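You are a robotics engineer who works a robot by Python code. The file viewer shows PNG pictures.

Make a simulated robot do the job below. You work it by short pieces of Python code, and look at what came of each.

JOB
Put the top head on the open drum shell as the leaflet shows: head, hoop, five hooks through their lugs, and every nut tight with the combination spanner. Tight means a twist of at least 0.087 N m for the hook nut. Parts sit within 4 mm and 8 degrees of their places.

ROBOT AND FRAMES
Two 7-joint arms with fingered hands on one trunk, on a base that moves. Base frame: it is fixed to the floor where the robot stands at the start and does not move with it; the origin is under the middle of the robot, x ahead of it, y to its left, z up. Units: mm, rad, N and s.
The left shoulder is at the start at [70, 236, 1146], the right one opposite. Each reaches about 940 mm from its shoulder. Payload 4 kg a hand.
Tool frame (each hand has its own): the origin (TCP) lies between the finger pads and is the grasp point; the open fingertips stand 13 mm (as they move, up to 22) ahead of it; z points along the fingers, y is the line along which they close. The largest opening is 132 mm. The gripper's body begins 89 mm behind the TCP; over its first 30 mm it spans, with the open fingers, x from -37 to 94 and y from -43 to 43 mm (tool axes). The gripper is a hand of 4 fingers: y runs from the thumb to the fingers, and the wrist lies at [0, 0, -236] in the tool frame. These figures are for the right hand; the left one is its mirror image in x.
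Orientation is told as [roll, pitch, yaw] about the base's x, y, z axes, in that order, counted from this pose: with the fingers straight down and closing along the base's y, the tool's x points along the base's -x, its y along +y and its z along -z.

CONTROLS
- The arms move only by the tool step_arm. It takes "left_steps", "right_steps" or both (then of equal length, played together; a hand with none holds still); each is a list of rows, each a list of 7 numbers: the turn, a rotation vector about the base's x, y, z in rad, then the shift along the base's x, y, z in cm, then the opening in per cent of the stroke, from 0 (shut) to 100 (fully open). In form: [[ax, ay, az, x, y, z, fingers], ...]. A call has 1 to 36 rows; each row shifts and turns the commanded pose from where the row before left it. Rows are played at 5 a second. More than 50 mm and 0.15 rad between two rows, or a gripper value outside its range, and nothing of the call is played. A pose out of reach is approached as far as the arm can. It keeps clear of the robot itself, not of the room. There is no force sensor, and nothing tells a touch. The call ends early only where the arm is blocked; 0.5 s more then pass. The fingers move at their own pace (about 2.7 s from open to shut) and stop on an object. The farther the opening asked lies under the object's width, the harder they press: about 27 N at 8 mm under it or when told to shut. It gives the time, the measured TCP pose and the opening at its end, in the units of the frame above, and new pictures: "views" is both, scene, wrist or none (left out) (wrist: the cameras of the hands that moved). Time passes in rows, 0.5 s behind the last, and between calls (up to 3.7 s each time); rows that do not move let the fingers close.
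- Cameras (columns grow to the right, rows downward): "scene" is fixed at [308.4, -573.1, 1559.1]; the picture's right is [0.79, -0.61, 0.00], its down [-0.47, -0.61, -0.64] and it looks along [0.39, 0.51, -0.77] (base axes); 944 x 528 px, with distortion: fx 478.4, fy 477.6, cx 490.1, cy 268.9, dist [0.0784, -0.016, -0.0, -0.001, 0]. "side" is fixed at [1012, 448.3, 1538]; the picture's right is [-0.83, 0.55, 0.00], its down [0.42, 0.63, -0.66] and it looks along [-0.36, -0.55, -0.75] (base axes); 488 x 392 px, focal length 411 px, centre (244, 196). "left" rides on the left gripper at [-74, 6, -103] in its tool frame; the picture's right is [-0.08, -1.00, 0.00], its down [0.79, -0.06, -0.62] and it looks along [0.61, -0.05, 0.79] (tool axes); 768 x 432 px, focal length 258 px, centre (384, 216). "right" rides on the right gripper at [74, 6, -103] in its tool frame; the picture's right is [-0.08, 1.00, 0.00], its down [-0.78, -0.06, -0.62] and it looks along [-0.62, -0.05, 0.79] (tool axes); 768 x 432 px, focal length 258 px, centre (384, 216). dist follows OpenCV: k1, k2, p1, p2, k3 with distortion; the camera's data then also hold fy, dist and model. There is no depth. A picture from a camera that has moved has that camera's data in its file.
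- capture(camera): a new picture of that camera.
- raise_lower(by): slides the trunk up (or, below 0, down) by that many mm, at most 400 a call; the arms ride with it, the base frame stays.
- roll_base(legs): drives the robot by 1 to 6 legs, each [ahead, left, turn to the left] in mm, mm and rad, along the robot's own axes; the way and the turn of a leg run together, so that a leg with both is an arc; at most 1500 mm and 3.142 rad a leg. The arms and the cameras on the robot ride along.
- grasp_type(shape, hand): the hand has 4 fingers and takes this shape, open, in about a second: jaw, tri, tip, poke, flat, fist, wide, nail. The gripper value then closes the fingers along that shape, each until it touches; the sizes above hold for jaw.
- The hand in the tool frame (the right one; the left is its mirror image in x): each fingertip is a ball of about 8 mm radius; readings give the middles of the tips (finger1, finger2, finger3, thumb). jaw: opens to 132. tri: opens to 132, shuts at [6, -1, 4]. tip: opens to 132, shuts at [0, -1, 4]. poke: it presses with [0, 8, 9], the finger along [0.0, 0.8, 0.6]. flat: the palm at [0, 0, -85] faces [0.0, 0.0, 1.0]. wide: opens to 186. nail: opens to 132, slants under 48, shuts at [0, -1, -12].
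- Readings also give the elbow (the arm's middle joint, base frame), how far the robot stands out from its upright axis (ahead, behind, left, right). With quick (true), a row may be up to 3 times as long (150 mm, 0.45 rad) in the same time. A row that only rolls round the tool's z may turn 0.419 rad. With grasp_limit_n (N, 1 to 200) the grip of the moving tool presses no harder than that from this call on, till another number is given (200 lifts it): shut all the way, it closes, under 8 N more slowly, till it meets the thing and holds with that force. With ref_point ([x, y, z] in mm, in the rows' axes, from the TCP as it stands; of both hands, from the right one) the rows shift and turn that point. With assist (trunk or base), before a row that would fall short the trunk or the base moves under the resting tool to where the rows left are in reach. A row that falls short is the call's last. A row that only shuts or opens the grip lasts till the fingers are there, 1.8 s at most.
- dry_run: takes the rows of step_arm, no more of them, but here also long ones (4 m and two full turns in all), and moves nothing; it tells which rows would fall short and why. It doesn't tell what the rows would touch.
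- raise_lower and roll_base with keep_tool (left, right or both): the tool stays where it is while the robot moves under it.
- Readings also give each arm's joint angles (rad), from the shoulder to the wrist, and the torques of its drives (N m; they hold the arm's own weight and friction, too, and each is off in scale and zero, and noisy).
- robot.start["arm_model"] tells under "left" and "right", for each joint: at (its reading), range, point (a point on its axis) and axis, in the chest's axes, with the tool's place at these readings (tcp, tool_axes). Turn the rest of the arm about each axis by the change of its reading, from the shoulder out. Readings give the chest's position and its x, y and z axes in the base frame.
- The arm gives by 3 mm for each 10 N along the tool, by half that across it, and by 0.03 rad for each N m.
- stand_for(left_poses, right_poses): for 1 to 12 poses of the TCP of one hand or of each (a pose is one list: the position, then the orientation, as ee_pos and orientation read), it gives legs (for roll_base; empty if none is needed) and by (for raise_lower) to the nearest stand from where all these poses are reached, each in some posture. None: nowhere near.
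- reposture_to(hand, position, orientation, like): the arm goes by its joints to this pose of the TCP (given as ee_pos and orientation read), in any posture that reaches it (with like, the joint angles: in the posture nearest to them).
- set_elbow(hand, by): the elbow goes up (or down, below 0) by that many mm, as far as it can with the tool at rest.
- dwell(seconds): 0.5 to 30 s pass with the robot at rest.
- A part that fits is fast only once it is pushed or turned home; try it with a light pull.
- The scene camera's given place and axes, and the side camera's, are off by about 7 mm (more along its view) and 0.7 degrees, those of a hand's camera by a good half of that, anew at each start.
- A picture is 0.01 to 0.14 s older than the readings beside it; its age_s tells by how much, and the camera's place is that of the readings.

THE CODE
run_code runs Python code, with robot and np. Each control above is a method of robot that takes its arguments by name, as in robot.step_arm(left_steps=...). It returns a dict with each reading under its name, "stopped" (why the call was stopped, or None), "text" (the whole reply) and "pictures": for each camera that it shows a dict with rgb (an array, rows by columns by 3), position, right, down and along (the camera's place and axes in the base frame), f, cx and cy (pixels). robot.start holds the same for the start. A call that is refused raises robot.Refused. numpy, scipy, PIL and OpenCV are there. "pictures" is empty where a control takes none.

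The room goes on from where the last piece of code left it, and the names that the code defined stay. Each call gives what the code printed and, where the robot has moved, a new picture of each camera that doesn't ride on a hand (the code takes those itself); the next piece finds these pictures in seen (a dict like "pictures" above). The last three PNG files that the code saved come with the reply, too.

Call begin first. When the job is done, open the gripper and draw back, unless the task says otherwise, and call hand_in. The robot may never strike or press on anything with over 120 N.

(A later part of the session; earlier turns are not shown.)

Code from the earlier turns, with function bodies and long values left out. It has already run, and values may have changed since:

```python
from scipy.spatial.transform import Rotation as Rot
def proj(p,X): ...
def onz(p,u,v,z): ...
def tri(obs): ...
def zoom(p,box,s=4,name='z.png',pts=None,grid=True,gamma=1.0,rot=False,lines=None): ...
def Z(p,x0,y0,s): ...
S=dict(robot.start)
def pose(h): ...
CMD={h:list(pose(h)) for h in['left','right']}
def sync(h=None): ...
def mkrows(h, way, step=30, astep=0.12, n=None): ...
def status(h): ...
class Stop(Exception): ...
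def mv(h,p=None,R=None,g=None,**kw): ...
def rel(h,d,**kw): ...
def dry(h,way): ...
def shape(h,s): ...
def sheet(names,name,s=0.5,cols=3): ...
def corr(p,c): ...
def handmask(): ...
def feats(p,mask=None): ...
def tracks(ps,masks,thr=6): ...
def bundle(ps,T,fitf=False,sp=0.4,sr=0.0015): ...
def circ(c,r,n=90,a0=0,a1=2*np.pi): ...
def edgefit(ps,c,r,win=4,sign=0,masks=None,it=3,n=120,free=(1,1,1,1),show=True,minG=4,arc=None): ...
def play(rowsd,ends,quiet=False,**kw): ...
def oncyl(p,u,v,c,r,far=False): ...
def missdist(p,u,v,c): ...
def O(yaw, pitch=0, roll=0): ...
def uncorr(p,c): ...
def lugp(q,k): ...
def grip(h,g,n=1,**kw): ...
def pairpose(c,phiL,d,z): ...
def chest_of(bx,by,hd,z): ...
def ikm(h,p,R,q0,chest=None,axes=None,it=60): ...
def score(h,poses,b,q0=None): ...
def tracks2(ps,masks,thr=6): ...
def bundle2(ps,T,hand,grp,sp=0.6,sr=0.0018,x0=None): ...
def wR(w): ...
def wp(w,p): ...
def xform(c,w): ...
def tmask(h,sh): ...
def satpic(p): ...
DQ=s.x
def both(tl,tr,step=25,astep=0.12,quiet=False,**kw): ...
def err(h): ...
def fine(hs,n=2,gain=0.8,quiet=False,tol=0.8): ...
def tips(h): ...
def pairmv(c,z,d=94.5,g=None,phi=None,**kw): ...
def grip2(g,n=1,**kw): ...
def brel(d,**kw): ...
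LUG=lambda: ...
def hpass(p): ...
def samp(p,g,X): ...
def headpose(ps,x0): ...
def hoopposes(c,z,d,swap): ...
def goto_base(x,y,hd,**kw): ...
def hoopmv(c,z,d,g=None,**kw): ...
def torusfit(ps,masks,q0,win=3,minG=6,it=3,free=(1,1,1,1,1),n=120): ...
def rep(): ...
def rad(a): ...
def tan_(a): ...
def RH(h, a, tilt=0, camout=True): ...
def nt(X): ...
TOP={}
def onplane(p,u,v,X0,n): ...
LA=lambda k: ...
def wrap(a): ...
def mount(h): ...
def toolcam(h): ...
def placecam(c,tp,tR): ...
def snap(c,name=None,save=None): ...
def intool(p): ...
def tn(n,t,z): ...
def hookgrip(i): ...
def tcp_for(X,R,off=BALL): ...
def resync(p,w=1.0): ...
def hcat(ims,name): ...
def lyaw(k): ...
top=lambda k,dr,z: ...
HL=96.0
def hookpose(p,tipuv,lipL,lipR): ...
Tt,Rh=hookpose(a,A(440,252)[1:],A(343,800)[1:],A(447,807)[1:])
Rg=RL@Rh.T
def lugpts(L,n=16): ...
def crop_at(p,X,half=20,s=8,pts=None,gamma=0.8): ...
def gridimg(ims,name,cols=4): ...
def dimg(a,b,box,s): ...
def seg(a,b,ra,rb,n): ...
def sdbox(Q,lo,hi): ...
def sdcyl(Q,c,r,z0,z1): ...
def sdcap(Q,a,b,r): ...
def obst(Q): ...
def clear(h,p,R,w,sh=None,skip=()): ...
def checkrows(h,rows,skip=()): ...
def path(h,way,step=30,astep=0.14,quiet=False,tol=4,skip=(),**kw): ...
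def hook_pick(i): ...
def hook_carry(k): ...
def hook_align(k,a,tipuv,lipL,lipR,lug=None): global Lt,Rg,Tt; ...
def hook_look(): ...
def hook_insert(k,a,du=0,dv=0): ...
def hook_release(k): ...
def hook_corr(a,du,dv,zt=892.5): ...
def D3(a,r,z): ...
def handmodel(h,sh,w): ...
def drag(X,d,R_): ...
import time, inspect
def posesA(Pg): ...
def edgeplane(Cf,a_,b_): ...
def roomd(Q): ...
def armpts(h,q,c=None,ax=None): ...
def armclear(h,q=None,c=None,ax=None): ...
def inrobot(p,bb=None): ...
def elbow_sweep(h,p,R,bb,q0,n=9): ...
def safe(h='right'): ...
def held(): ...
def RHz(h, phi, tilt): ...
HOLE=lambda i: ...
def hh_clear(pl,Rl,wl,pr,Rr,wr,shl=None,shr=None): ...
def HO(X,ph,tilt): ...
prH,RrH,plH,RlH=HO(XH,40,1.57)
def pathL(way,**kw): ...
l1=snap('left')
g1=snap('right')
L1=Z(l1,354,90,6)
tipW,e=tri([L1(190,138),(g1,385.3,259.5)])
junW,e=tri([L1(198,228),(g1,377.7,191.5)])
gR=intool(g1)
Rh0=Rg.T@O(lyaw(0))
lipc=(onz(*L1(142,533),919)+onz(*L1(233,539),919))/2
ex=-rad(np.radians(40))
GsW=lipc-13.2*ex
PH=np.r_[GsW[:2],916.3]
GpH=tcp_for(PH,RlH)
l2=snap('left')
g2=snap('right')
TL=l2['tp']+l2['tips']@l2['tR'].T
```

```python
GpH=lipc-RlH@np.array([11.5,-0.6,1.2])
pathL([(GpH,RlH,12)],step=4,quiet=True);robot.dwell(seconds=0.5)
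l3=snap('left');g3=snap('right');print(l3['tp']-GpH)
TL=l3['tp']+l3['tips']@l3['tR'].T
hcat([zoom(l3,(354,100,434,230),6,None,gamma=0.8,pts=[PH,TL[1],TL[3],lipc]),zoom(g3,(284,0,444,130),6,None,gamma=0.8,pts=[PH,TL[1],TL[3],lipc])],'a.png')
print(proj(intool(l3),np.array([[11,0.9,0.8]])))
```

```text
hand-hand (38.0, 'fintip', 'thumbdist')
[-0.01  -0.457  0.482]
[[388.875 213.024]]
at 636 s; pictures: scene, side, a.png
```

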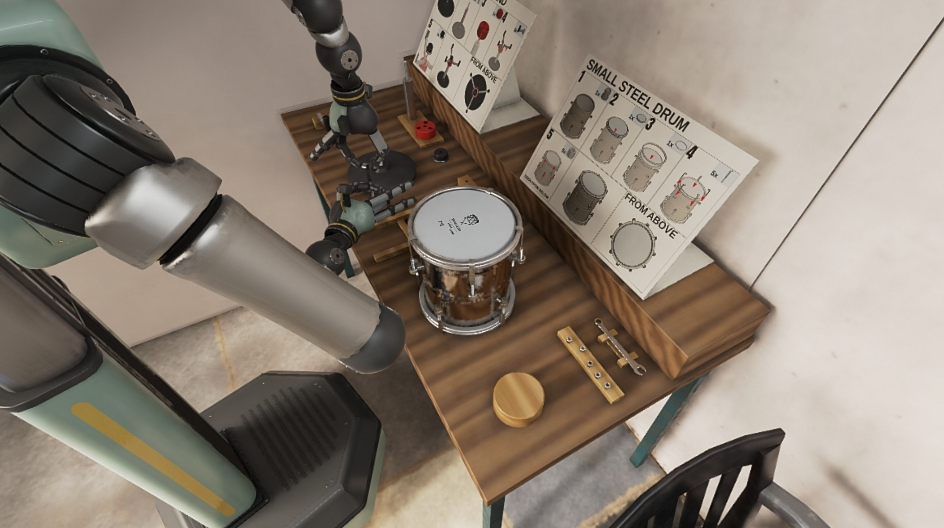

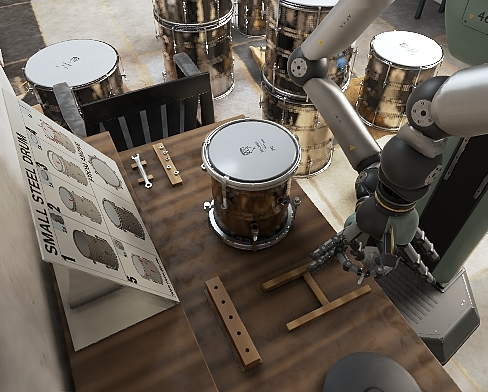

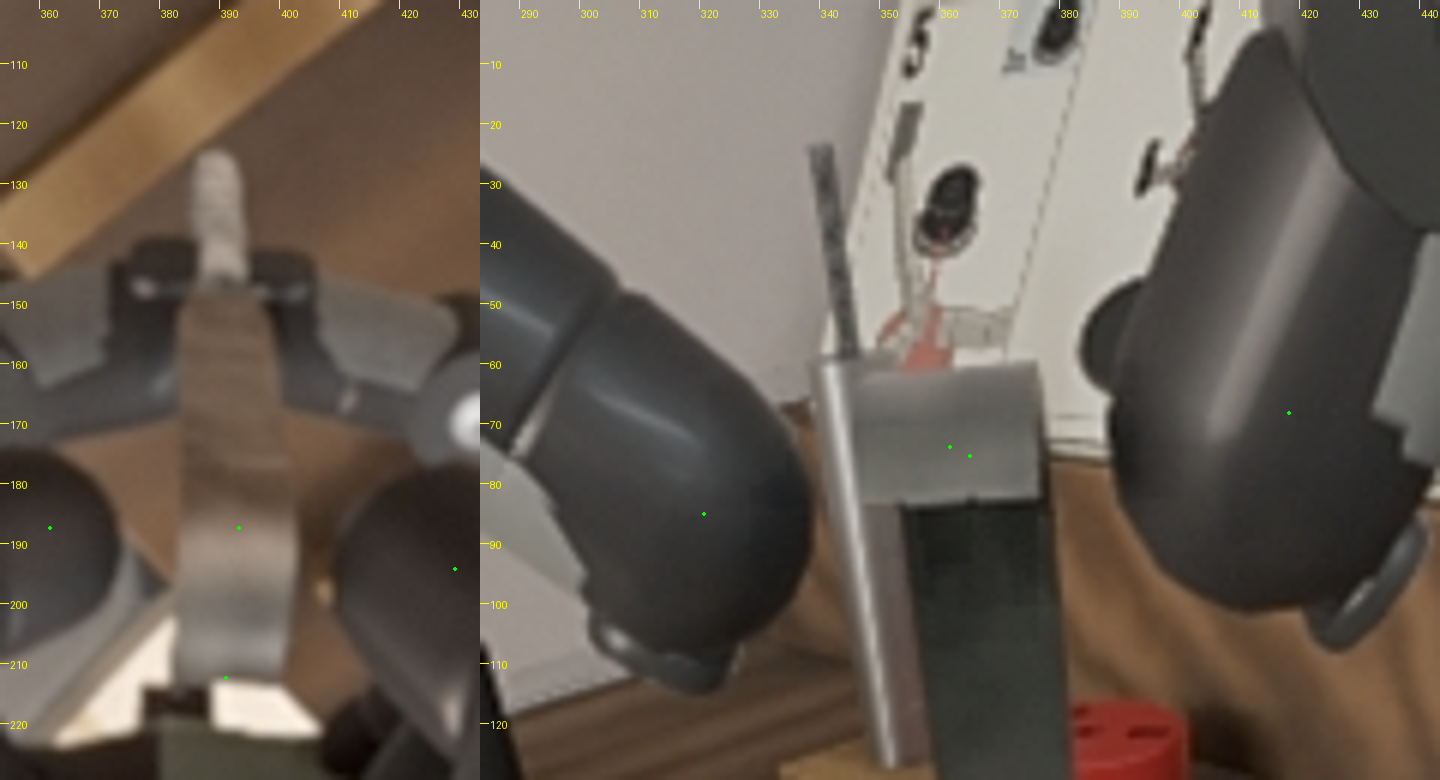

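```python
grip('left',0,4,grasp_limit_n=6);print(status('left'),S['left_fingertips']);print(status('right'),S['right_fingertips'])
l4=snap('left');g4=snap('right')
hcat([zoom(l4,(354,100,434,230),6,None,gamma=0.8),zoom(g4,(304,20,444,280),3,None,gamma=0.8)],'a.png')
```

```text
left p=[612.5 245.2 920.1] o=[ 0.002 -0.003  0.693] w=5.0 err=[ 0.1 -0.5 -0.1] aerr=[ 0.004 -0.002 -0.005] q=[ 1.96  0.17 -2.25  1.85 -0.9   0.22 -0.94] [[-22.3, 84.7, 2.0], [-0.1, 9.6, 4.6], [23.7, 87.5, -0.8], [0.5, -10.7, 3.4]]
right p=[618.4 245.2 861. ] o=[-0.873  1.564  2.962] w=0.0 err=[-0.7 -1.9  1. ] aerr=[ 0.002  0.006 -0.005] q=[ 0.5   0.49 -1.79  1.68  1.06 -0.14  2.15] [[22.5, 90.6, -3.2], [-0.1, 4.9, -11.5], [-22.5, 91.4, -3.3], [0.2, -10.6, -12.1]]
at 638 s; pictures: scene, side, a.png
```

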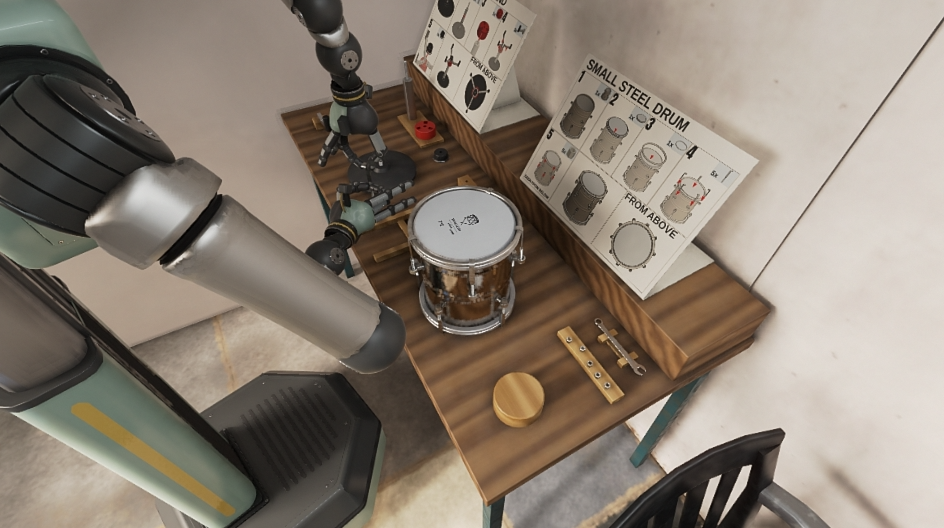

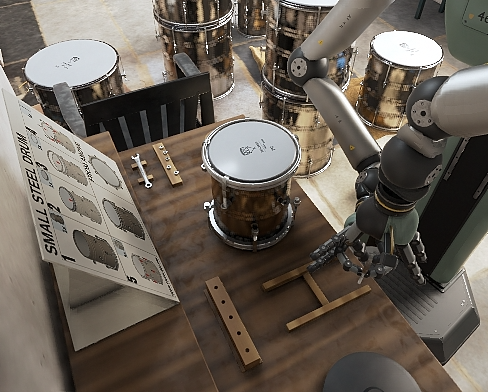

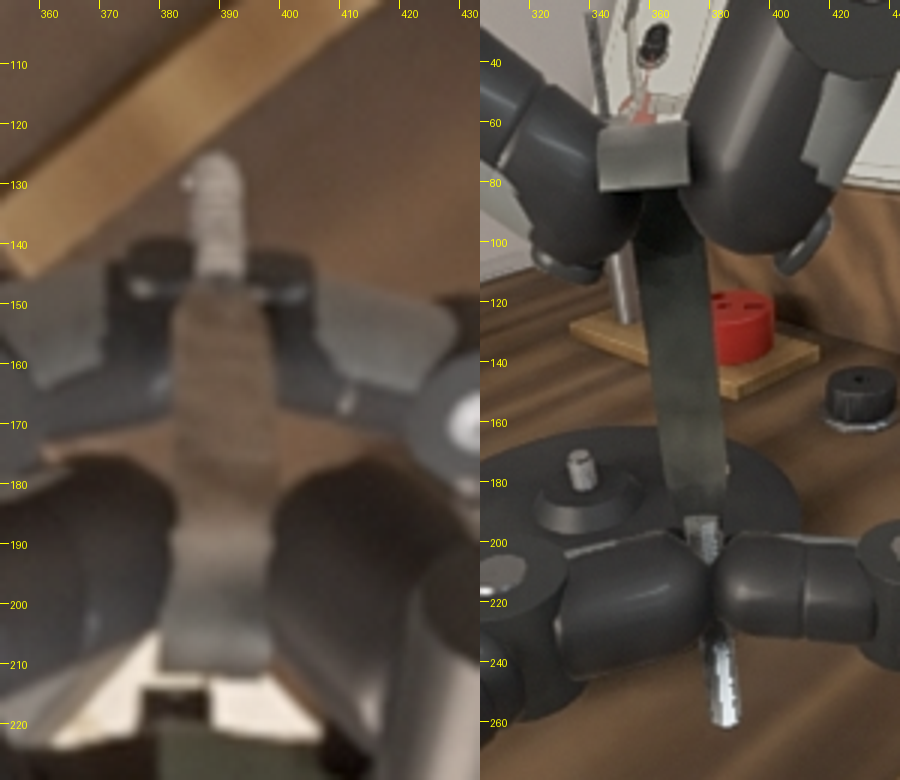

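```python
grip('right',14,4)
l5=snap('left');g5=snap('right');print(S['left_grip_width'],S['right_grip_width'])
hcat([zoom(l5,(354,100,434,230),6,None,gamma=0.8),zoom(g5,(304,20,444,280),3,None,gamma=0.8)],'a.png')
if 3<S['left_grip_width']<8:
    rel('right',-45*RrH[:,2],step=12,quiet=True)
    g5=snap('right');l5=snap('left');print(S['left_grip_width'])
    hcat([zoom(l5,(354,100,434,230),6,None,gamma=0.8),zoom(g5,(304,0,444,260),3,None,gamma=0.8)],'b.png')
```

```text
0.0 18.5
at 641 s; pictures: scene, side, a.png
```

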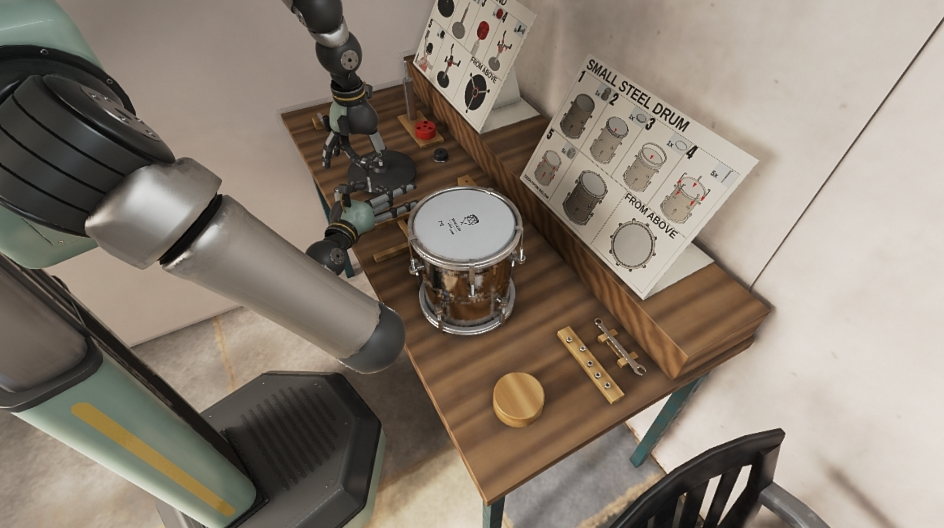

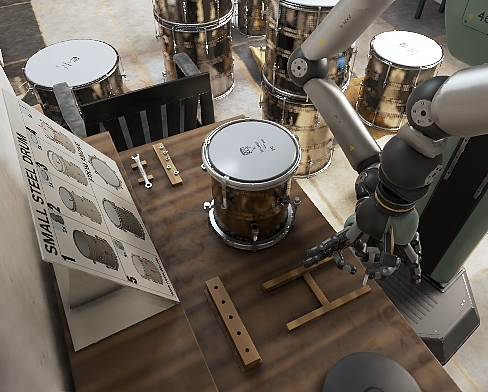

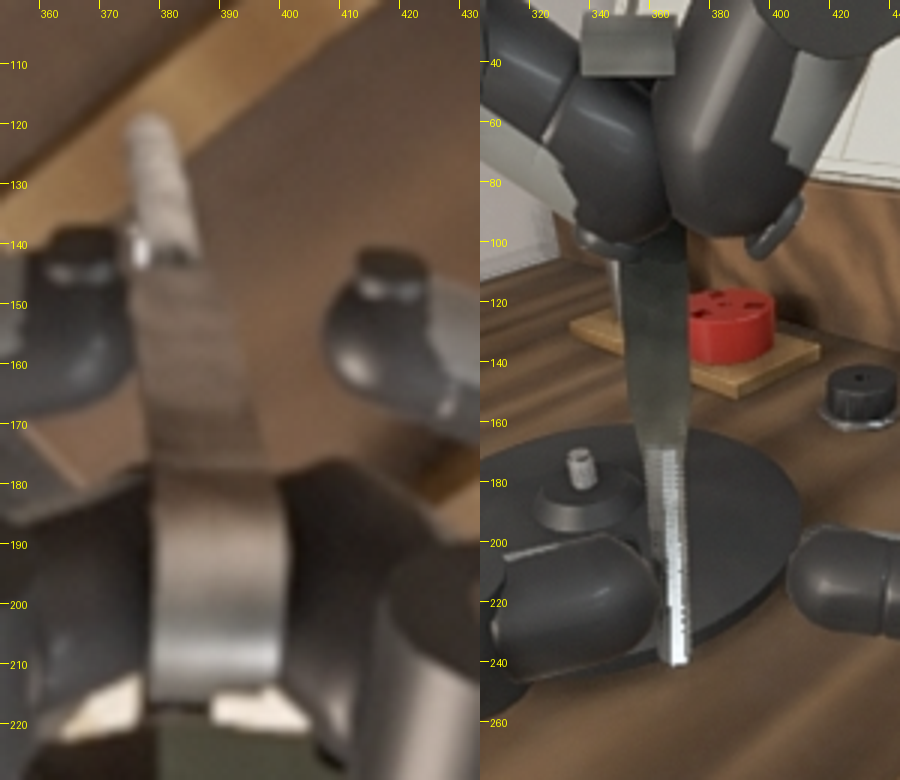

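```python
def stemlook(name='a.png'):
    l=snap('left');g=snap('right')
    hcat([zoom(l,(344,90,434,230),6,None,gamma=0.8),zoom(g,(314,10,434,290),3,None,gamma=0.8)],name);return l,g
grip('right',21,3);robot.dwell(seconds=0.5)
l6,g6=stemlook();print(S['left_fingertips'],S['right_fingertips'])
```

```text
[[-22.5, 78.0, 3.1], [-0.2, 4.8, 3.5], [22.3, 77.7, 4.3], [-0.3, -7.5, 2.7]] [[22.8, 98.7, -8.6], [0.2, 21.6, -11.2], [-23.2, 103.5, -12.5], [-0.1, -22.9, -12.3]]
at 642 s; pictures: scene, side, a.png
```

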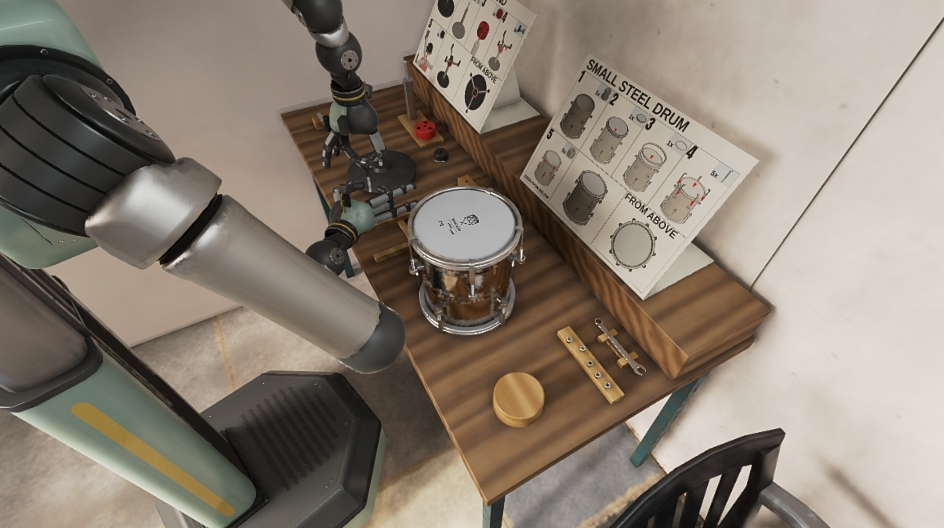

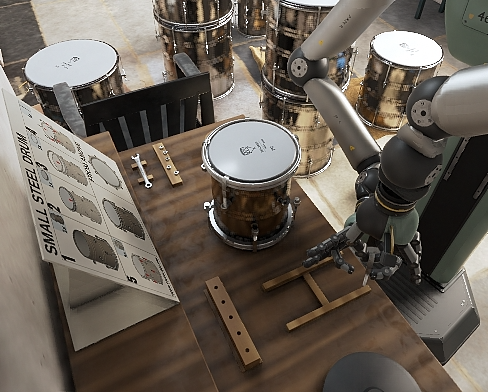

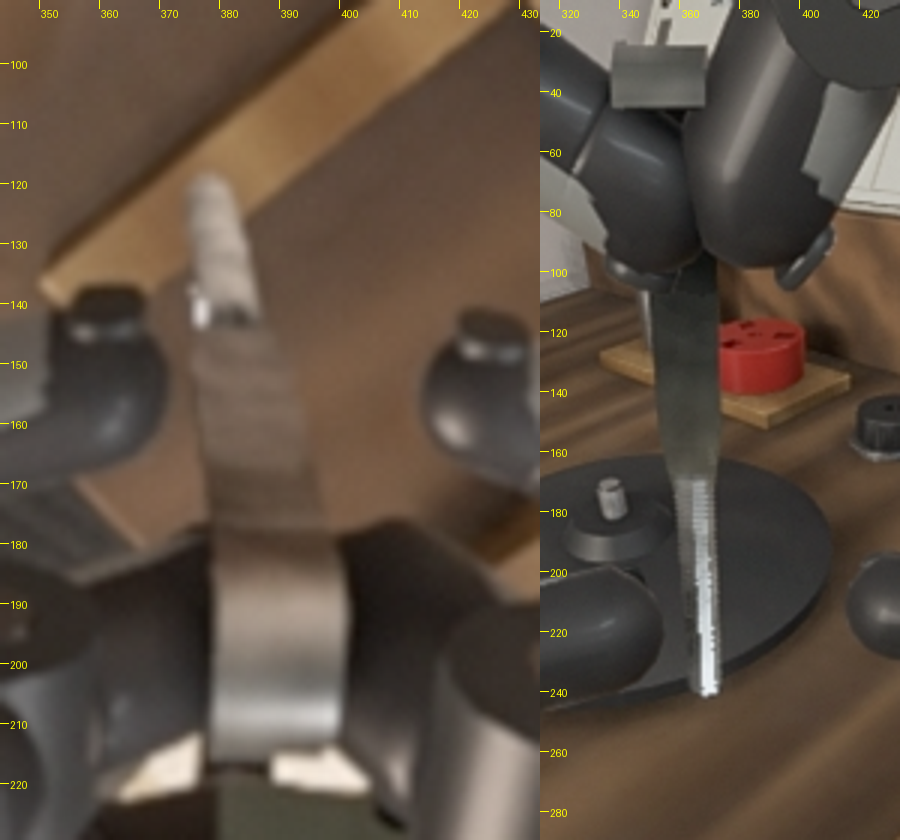

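```python
L6=Z(l6,344,90,6);G6=Z(g6,314,10,3)
tip6,e=tri([L6(208,188),G6(706-540,691)]);print(tip6,e)
jun6,e=tri([L6(228,315),G6(693-540,478)]);print(jun6,e,np.linalg.norm(jun6-tip6))
toR=lambda g,X:g['tR'].T@(X-g['tp'])
print(toR(g6,tip6),toR(g6,jun6),'left frame',toR(l6,tip6),toR(l6,jun6))
ax6=(jun6-tip6)/np.linalg.norm(jun6-tip6);print(np.degrees(ax6[:2]))
X6=tip6+14*ax6
# turn the right hand so that its x lies along the stem
x_=g6['tR'][:,0];dR=Rot.from_rotvec(np.cross(x_,ax6)).as_matrix();Rr6=dR@g6['tR']
pr6=X6-Rr6@np.array([0,-1.8,-6.0])
resync(g6);print(pr6-CMD['right'][0],np.cross(x_,ax6))
mv('right',pr6,Rr6,step=4,astep=0.03);robot.dwell(seconds=0.5)
l7,g7=stemlook()
```

```text
[612.062 256.022 834.747] [array([ 0.2, -0. ]), array([-0.2,  0. ])]
[615.114 255.125 877.135] [array([ 0.5, -0. ]), array([-0.6,  0.1])] 42.506892094047295
[-25.961 -10.733   0.691] [16.446 -8.315  2.308] left frame [-6.389  8.403 86.059] [-8.271  5.827 43.672]
[ 4.114 -1.209]
[  0.268  10.898 -12.308] [ 0.019  0.066 -0.   ]
right p=[617.9 258.3 848.8] o=[-0.933  1.499  2.9  ] w=25.2 err=[-0.9  0.1  0.5] aerr=[-0.004 -0.002 -0.002] q=[ 0.48  0.46 -1.77  1.66  1.02 -0.17  2.21]
at 644 s; pictures: scene, side, a.png
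```

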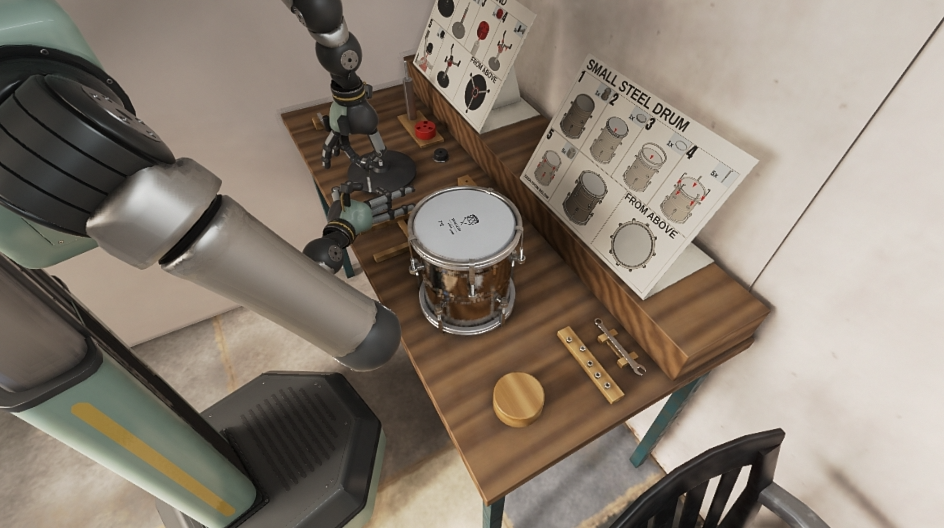

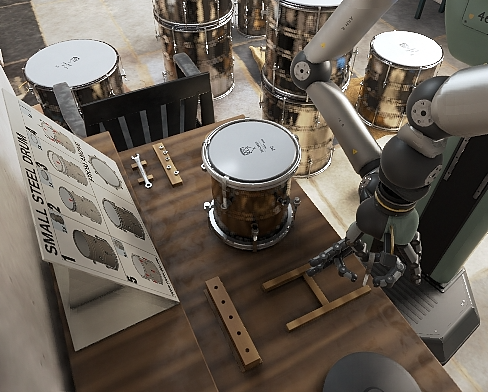

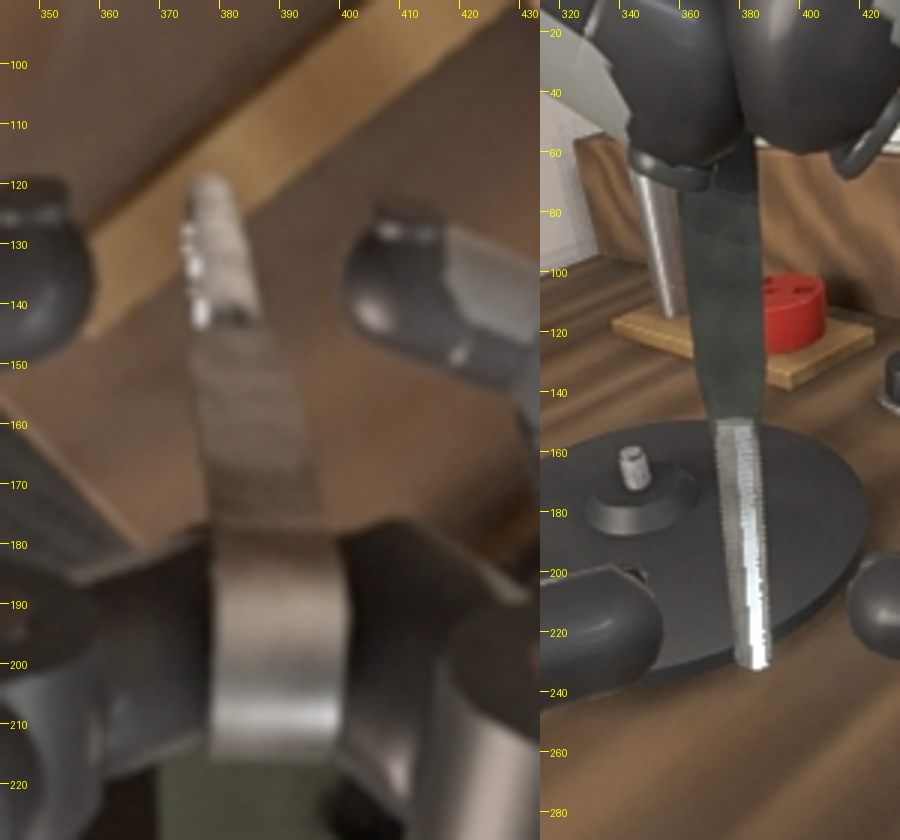

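```python
grip('right',0,5,grasp_limit_n=5);print(S['right_grip_width'],S['right_fingertips'],S['left_grip_width'],S['left_fingertips'])
l8,g8=stemlook()
```

```text
0.0 [[22.9, 91.2, -3.5], [0.2, 5.4, -9.7], [-23.1, 88.7, -2.1], [0.6, -11.9, -11.6]] 0.0 [[-22.8, 83.7, 0.7], [-0.2, 4.8, 3.5], [23.2, 82.7, 1.1], [-0.3, -7.5, 2.7]]
at 647 s; pictures: scene, side, a.png
```

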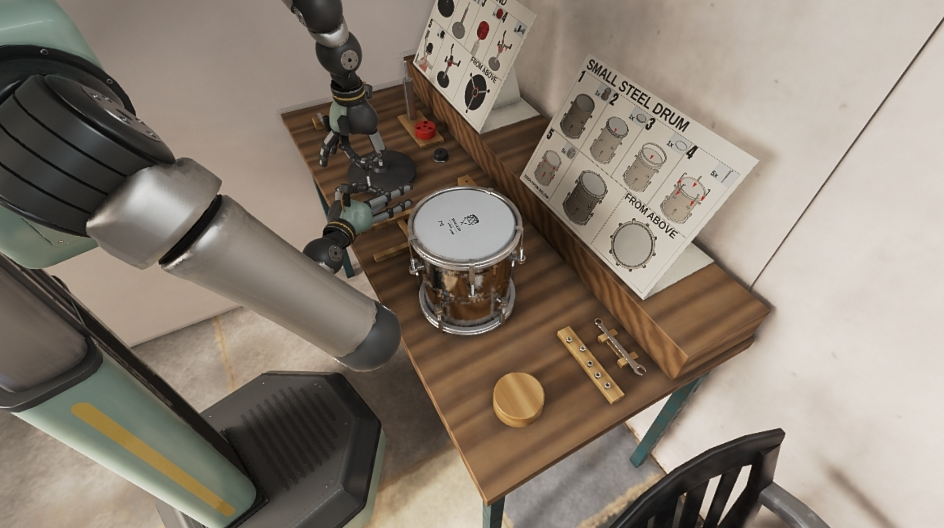

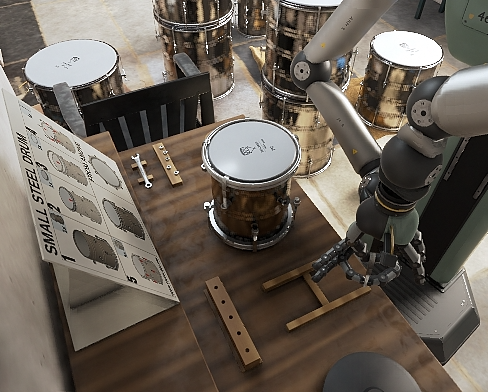

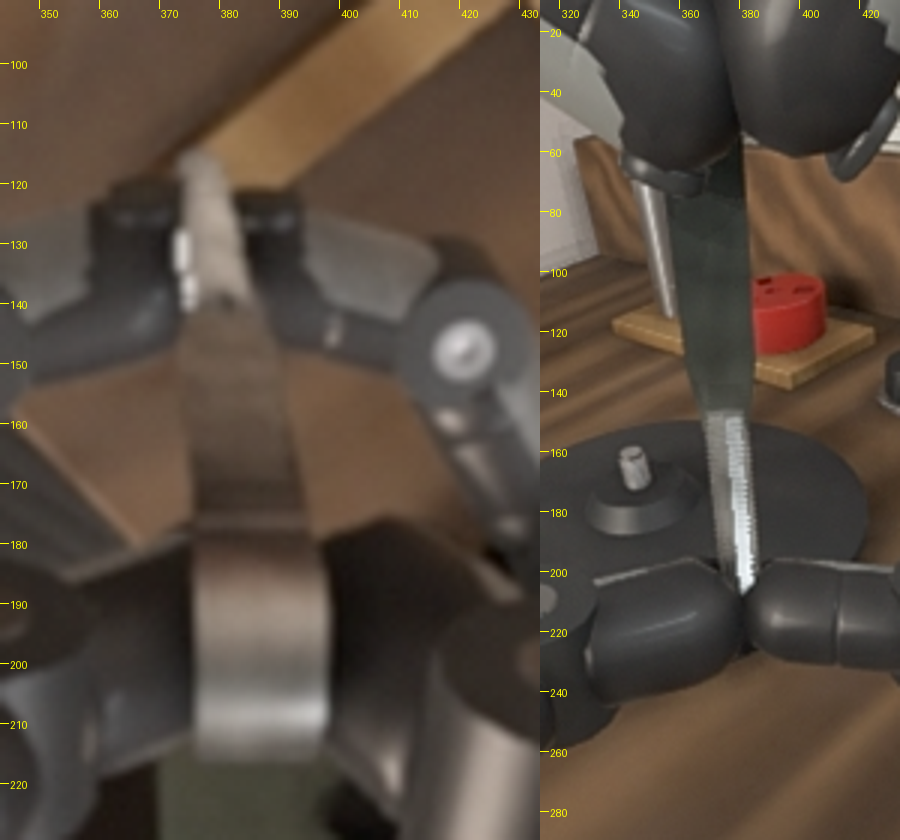

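```python
L8=Z(l8,344,90,6);G8=Z(g8,314,10,3)
jun8,e=tri([L8(222,302),G8(726-540,411)]);print(toR(g8,jun8),e)
tip8=onz(*L8(200,161),jun8[2]-42.4);print(toR(g8,tip8))
print('before',toR(g3,junW),toR(g3,tipW))
hcat([zoom(l4,(364,120,424,180),8,None,gamma=0.6),zoom(l8,(354,100,414,160),8,None,gamma=0.6)],'a.png')
hcat([zoom(g4,(350,175,410,235),8,None,gamma=0.6),zoom(g8,(350,175,410,235),8,None,gamma=0.6)],'b.png')
```

```text
[29.548 -2.215 -4.625] [array([ 1., -0.]), array([-1.4,  0.2])]
[-12.951  -3.192  -2.969]
before [ 6.868 -2.503 -2.486] [-36.592  -2.485  -4.799]
at 647 s; pictures: a.png, b.png
```

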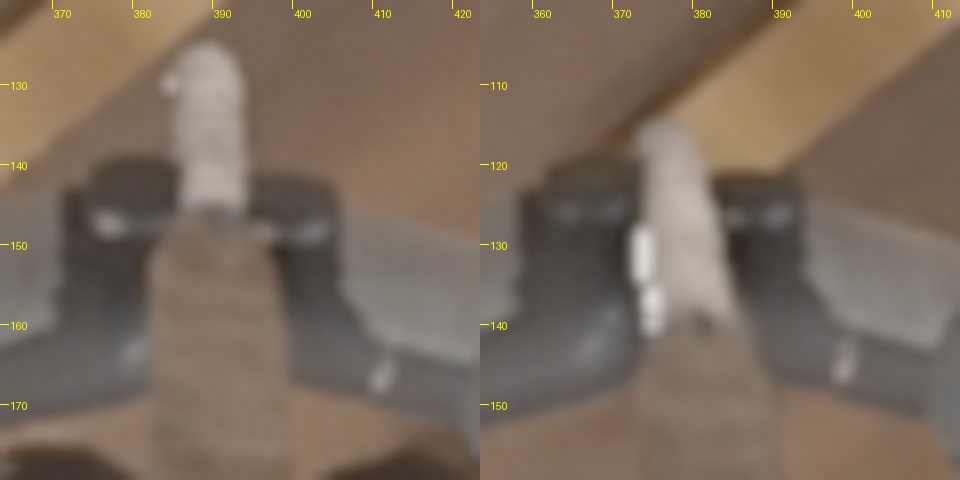

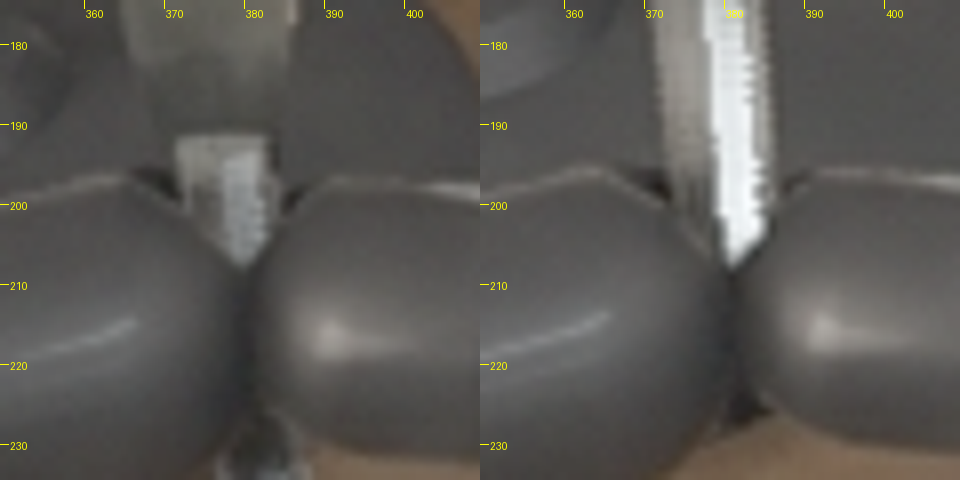

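```python
grip('left',18,4)
l9=snap('left');g9=snap('right');print(S['left_grip_width'],S['right_fingertips'])
hcat([zoom(l9,(344,90,434,230),6,None,gamma=0.8),zoom(g9,(314,0,434,280),3,None,gamma=0.8)],'a.png')
```

```text
22.1 [[22.9, 91.2, -3.5], [0.2, 5.4, -9.7], [-23.4, 85.4, -0.4], [0.6, -11.9, -11.6]]
at 648 s; pictures: scene, side, a.png
```

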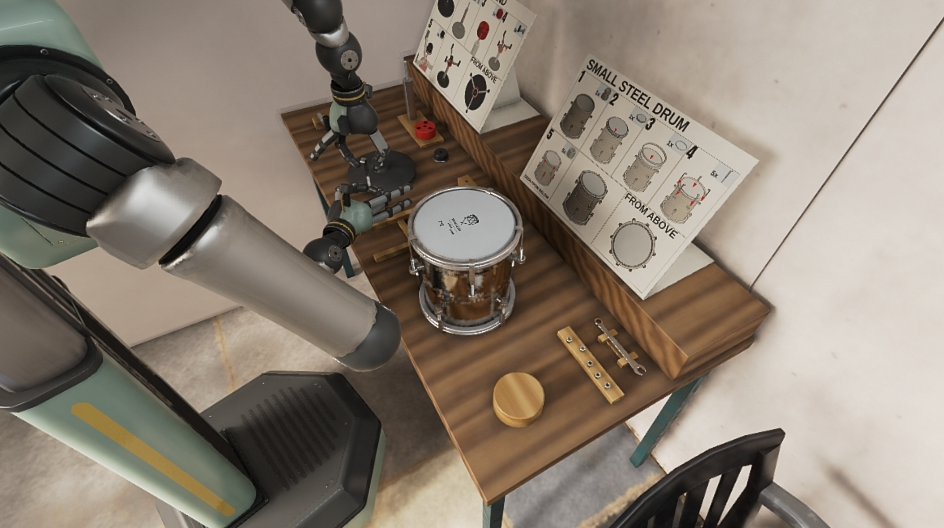

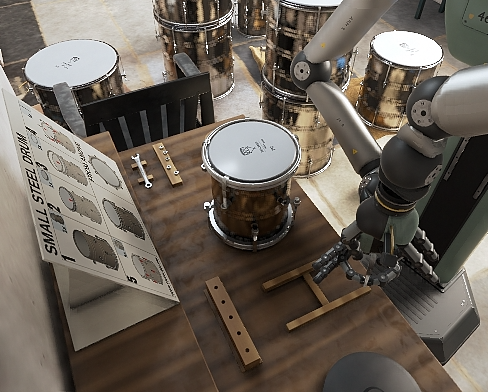

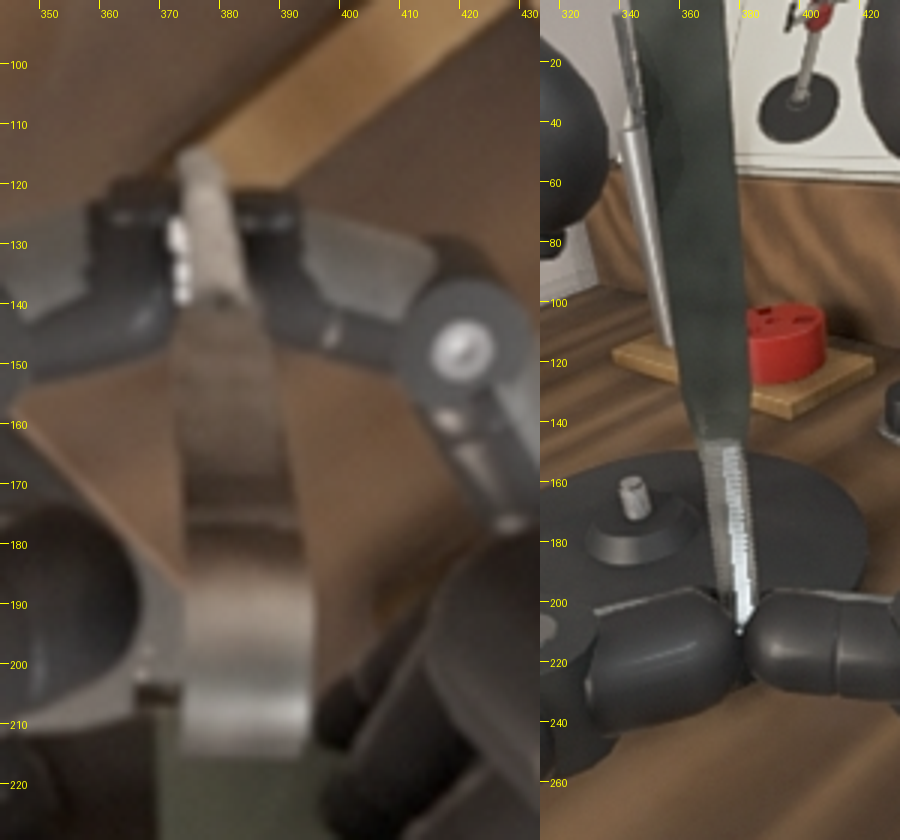

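```python
l_=onz(*Z(l9,344,90,6)(183,755),929);r_=onz(*Z(l9,344,90,6)(308,757),929);print('claw az',np.degrees(np.arctan2(*(l_-r_)[[1,0]]))+90,'right pointing',np.degrees(np.arctan2(*pose('right')[1][[1,0],2])))
rel('left',[0,0,80],step=15,quiet=True)
def HO2(X,phR,dl):
    Rr=RHz('right',np.radians(phR),1.57);pr=np.array(X,float)-Rr@[0,-2,-3.5]
    Rl=RHz('left',np.radians(phR+180+dl),1.57);pl=np.array(X,float)+[0,0,20]-Rl@[0,-2,-3.5]
    RL4=RHz('left',LA(4)+np.pi+np.radians(dl),1.57);pL4=np.r_[lugp(DQ,4)[:2],904]-RL4@[0,-2,-3.5]
    return pr,Rr,pl,Rl,pL4,RL4
for dl in(0,15,30,40):
    pr,Rr,pl,Rl,pL4,RL4=HO2((600,250,880),70,dl);print(dl,clear('left',pL4,RL4,6,'nail'),clear('left',pL4,RL4,18,'nail'),hh_clear(pl,Rl,0,pr,Rr,0,'nail'))
res=[];b0=(*S['robot x, y, heading'],S['chest position'][2])
for bb in[b0,(b0[0],b0[1],b0[2],1180),(200,150,-0.1,1200),(200,200,-0.2,1150)]:
  for X in[(600,260,880),(560,220,880),(540,280,880)]:
    for phR in(45,60,75,90):
      for dl in(15,30):
        pr,Rr,pl,Rl,pL4,RL4=HO2(X,phR,dl)
        cl=min(clear('right',pr,Rr,0)[0],clear('left',pl,Rl,16,'nail')[0])
        if cl<20:continue
        mr=score('right',[(pr,Rr)],bb,np.array(S['right_joint angles']))[0]
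        if mr[0]<0.1:continue
        ml=score('left',[(pl,Rl),(pL4,RL4)],bb,np.array([0.8,0.6,-1.8,1.5,0.8,-0.2,2.]))
        res.append((min(float(mr[0]),float(ml[0][0]),float(ml[1][0])),np.round(bb,2).tolist(),X,phR,dl,cl,mr[1],ml[0][1],ml[1][1]))
res.sort(reverse=True)
for r_ in res[:14]:print(r_)
```

```text
claw az 222.5986083508193 right pointing 39.743374913193335
0 (5.5, 'thumbtip', 'lug4') (7.8, 'thumbtip', 'lug4') (2.9, 'sparedist', 'sparedist')
15 (5.5, 'thumbtip', 'lug4') (7.8, 'thumbtip', 'lug4') (5.7, 'sparetip', 'sparetip')
30 (5.5, 'thumbtip', 'lug4') (7.8, 'thumbtip', 'lug4') (5.1, 'thumbtip', 'thumbtip')
40 (5.5, 'thumbtip', 'lug4') (5.0, 'thumbdist', 'shell') (2.9, 'thumbdist', 'thumbdist')
(0.57, [140.7, 149.4, 0.1, 1283.7], (560, 220, 880), 60, 15, 44.3, 5, 7, 7)
(0.57, [140.7, 149.4, 0.1, 1283.7], (540, 280, 880), 60, 15, 49.7, 5, 3, 7)
(0.55, [140.7, 149.4, 0.1, 1283.7], (600, 260, 880), 60, 15, 36.1, 7, 7, 7)
(0.54, [140.7, 149.4, 0.1, 1283.7], (540, 280, 880), 60, 30, 73.2, 5, 7, 7)
(0.53, [140.7, 149.4, 0.1, 1283.7], (540, 280, 880), 75, 30, 39.5, 3, 7, 7)
(0.52, [140.7, 149.4, 0.1, 1283.7], (540, 280, 880), 75, 15, 39.5, 3, 7, 7)
(0.51, [140.7, 149.4, 0.1, 1283.7], (600, 260, 880), 45, 30, 36.1, 5, 7, 7)
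(0.51, [140.7, 149.4, 0.1, 1283.7], (560, 220, 880), 60, 30, 63.1, 5, 7, 7)
(0.5, [140.7, 149.4, 0.1, 1283.7], (600, 260, 880), 60, 30, 39.4, 7, 7, 7)
(0.5, [140.7, 149.4, 0.1, 1283.7], (560, 220, 880), 45, 30, 44.3, 5, 7, 7)
(0.5, [140.7, 149.4, 0.1, 1283.7], (560, 220, 880), 45, 15, 37.0, 5, 3, 7)
(0.5, [140.7, 149.4, 0.1, 1283.7], (540, 280, 880), 45, 30, 49.7, 5, 3, 7)
(0.46, [140.7, 149.4, 0.1, 1180.0], (600, 260, 880), 60, 15, 36.1, 4, 7, 7)
(0.45, [200.0, 150.0, -0.1, 1200.0], (600, 260, 880), 60, 15, 36.1, 4, 7, 4)
at 650 s; pictures: scene, side
```

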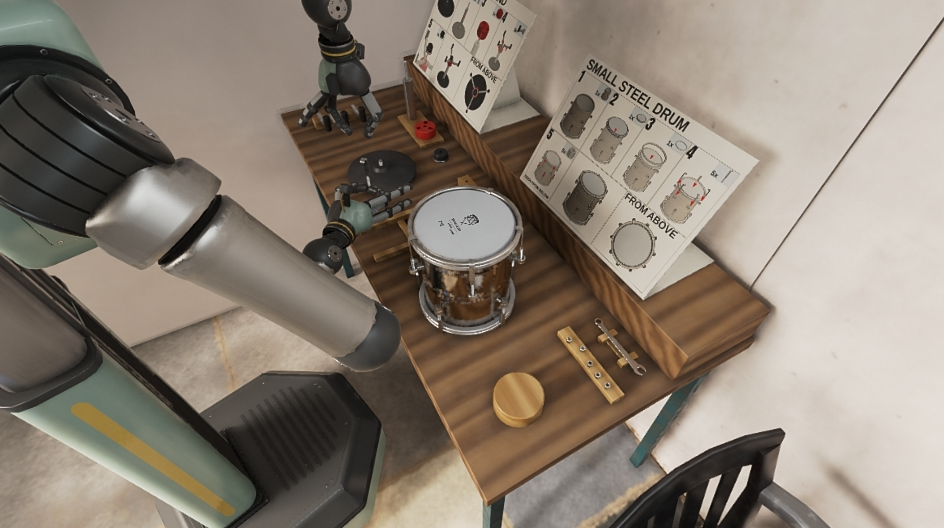

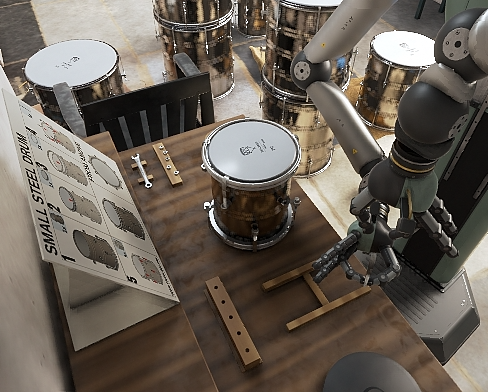

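```python
XH2=np.array([600,260,880.]);pr2,Rr2,pl2,Rl2,pL4,RL4=HO2(XH2,60,20)
pathL([(np.array([610,330,1040.]),O(1.6),100),(np.array([610,400,1040.]),O(np.pi),100)],step=30,quiet=True)
shape('left','nail');grip('left',15,1)
path('right',[(pr2,Rr2)],step=8,astep=0.05)
g10=snap('right');zoom(g10,(314,0,434,280),3,'b.png',gamma=0.8)
pre=pl2-40*Rl2[:,2]
way=[(np.array([610,380,990.]),RHz('left',np.radians(225),0.5),15),(np.array([608,350,940.]),RHz('left',np.radians(250),1.1),15),(pre,Rl2,15)]
tx=dry('left',way);print(tx[:200])
if tx.startswith('every'):
    pathL(way,step=25,astep=0.12);robot.dwell(seconds=0.5);print(S['left_elbow'],S['left_fingertips'])
    l10=snap('left');g10=snap('right');resync(l10)
    hcat([zoom(l10,(324,0,444,280),3,None,gamma=0.8),zoom(g10,(314,0,434,280),3,None,gamma=0.8)],'a.png')
```

```text
hand-hand (112.6, 'thumbtip', 'cam')
right p=[602.  263.8 879.7] o=[ 1.237  1.567 -0.856] w=0.0 err=[-1.5  1.8 -0.3] aerr=[-0.002 -0.003  0.001] q=[ 0.69  0.62 -1.87  1.74  0.76  0.05  2.33]
every row is in reach
left fingertips at the last pose, as now bent (base frame): [[711.0, 289.0, 922.0], [627.0, 303.0, 899.0], [711.0, 288.0, 876.0], [590.0, 310.0, 899.0]]
hand-hand (38.0, 'thumbtip', 'thumbdist')
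left p=[607.5 294.5 899.5] o=[ 2.287 -1.565  2.247] w=19.5 err=[-0.8 -1.1 -0.5] aerr=[-0.005 -0.003 -0.004] q=[ 0.96  0.7  -1.53  1.13 -0.79  1.31  1.8 ]
[398.2, 612.7, 1122.9] [[-22.3, 103.2, -12.0], [0.3, 18.8, -10.5], [22.6, 102.8, -12.1], [-0.4, -20.6, -11.8]]
at 666 s; pictures: scene, side, b.png, a.png
```

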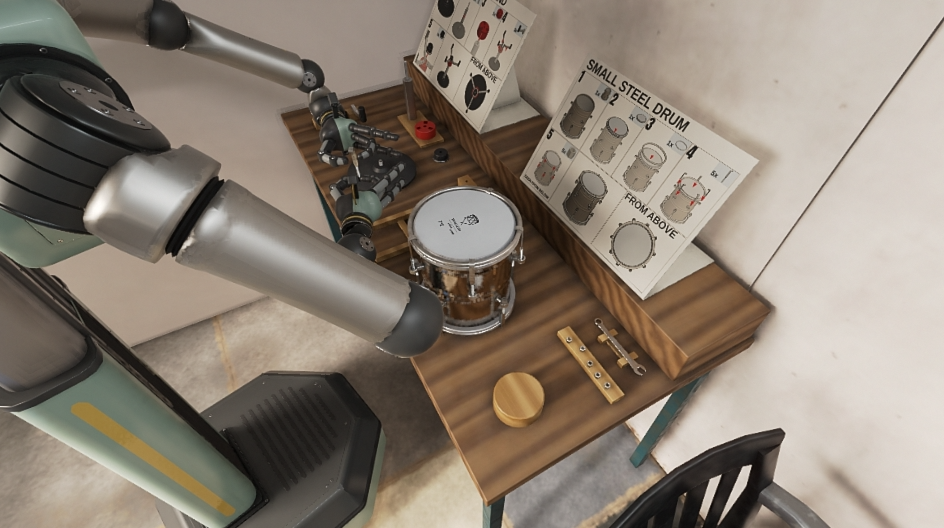

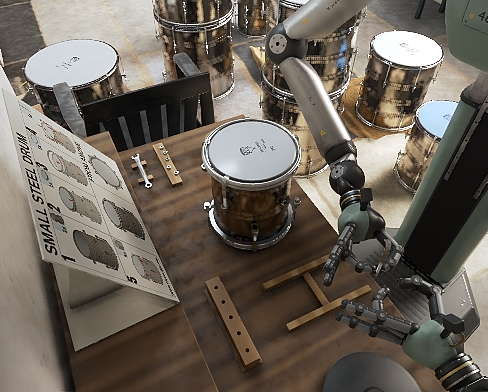

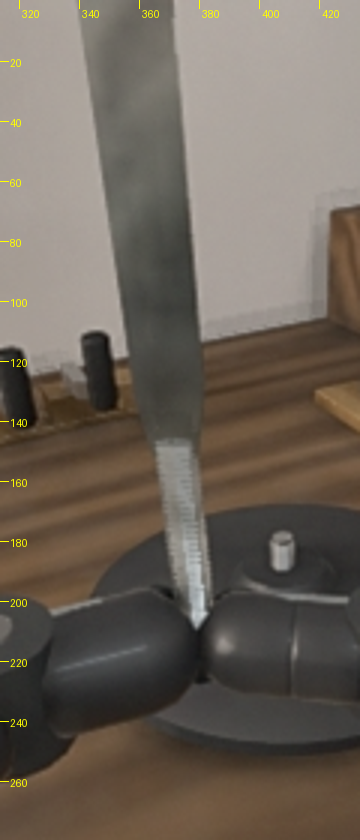

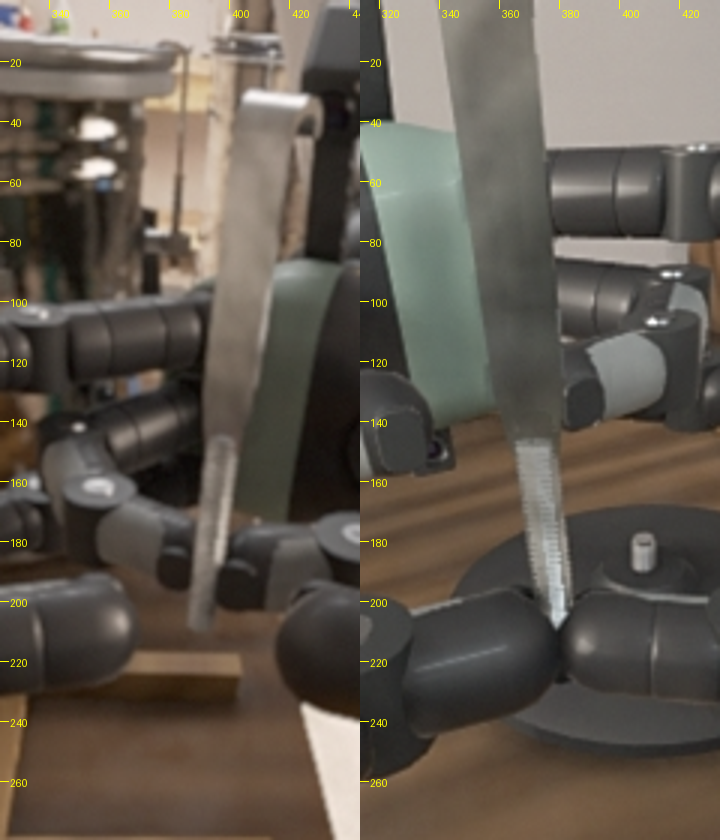

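```python
L10=Z(l10,324,0,3);G10=Z(g10,314,0,3)
jun10,e=tri([L10(222,437),G10(533-360,441)]);print(jun10,toR(g10,jun10),e)
pinch10=g10['tp']+g10['tR']@np.array([0,-2.8,-3.4]);print(proj(l10,pinch10),'seen',L10(206,572)[1:])
tip10=onz(*L10(201,627),jun10[2]-42.3);top10=onplane(*L10(268,110),jun10,Rl2[:,2]);print(tip10,top10,toR(g10,tip10))
ax10=(jun10-tip10);ax10/=np.linalg.norm(ax10);print(np.degrees(ax10[:2]),np.degrees((jun10-pinch10)[:2]/np.linalg.norm(jun10-pinch10)))
zoom(l10,(390,15,440,65),14,'a.png',gamma=0.8)
```

```text
[598.215 263.201 910.157] [29.224 -2.606 -2.874] [array([1.6, 0.5]), array([ 2.2, -0.7])]
[[394.45  190.069]] seen (392.1666666666667, 190.16666666666666)
[599.551 264.278 867.857] [597.606 263.268 959.914] [-13.077  -2.166  -1.224]
[-1.808 -1.458] [0.662 0.888]
at 666 s; pictures: a.png
```

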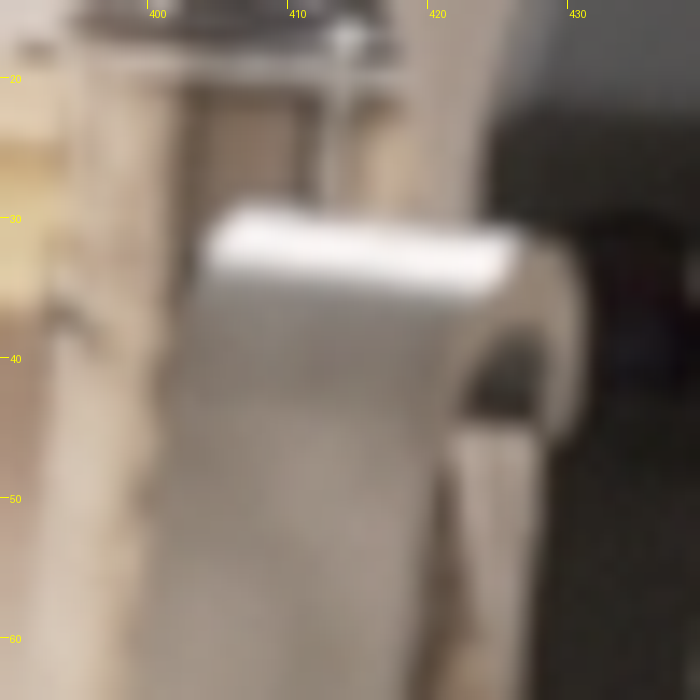

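```python
junL=onplane(*L10(222,437),jun10,Rl2[:,2])
XL=junL-9.0*np.array([0,0,1.])
plg=XL-Rl2@np.array([0,-1.2,-5.5])
print(hh_clear(plg,Rl2,19,*pose('right'),0),hh_clear(plg,Rl2,0,*pose('right'),0))
pathL([(plg-12*Rl2[:,2],Rl2,15)],step=8,quiet=True,hh=2)
pathL([(plg,Rl2,15)],step=4,quiet=True,hh=1);robot.dwell(seconds=0.5)
l11=snap('left');g11=snap('right');print(l11['tp']-plg)
hcat([zoom(l11,(334,110,454,290),5,None,gamma=0.8),zoom(g11,(314,90,434,270),5,None,gamma=0.8)],'a.png')
```

```text
(6.4, 'thumbtip', 'thumbdist') (6.8, 'thumbtip', 'thumbtip')
hand-hand (14.5, 'thumbtip', 'thumbdist')
hand-hand (6.0, 'thumbtip', 'thumbdist')
[-0.523 -1.076  0.945]
at 669 s; pictures: scene, side, a.png
```

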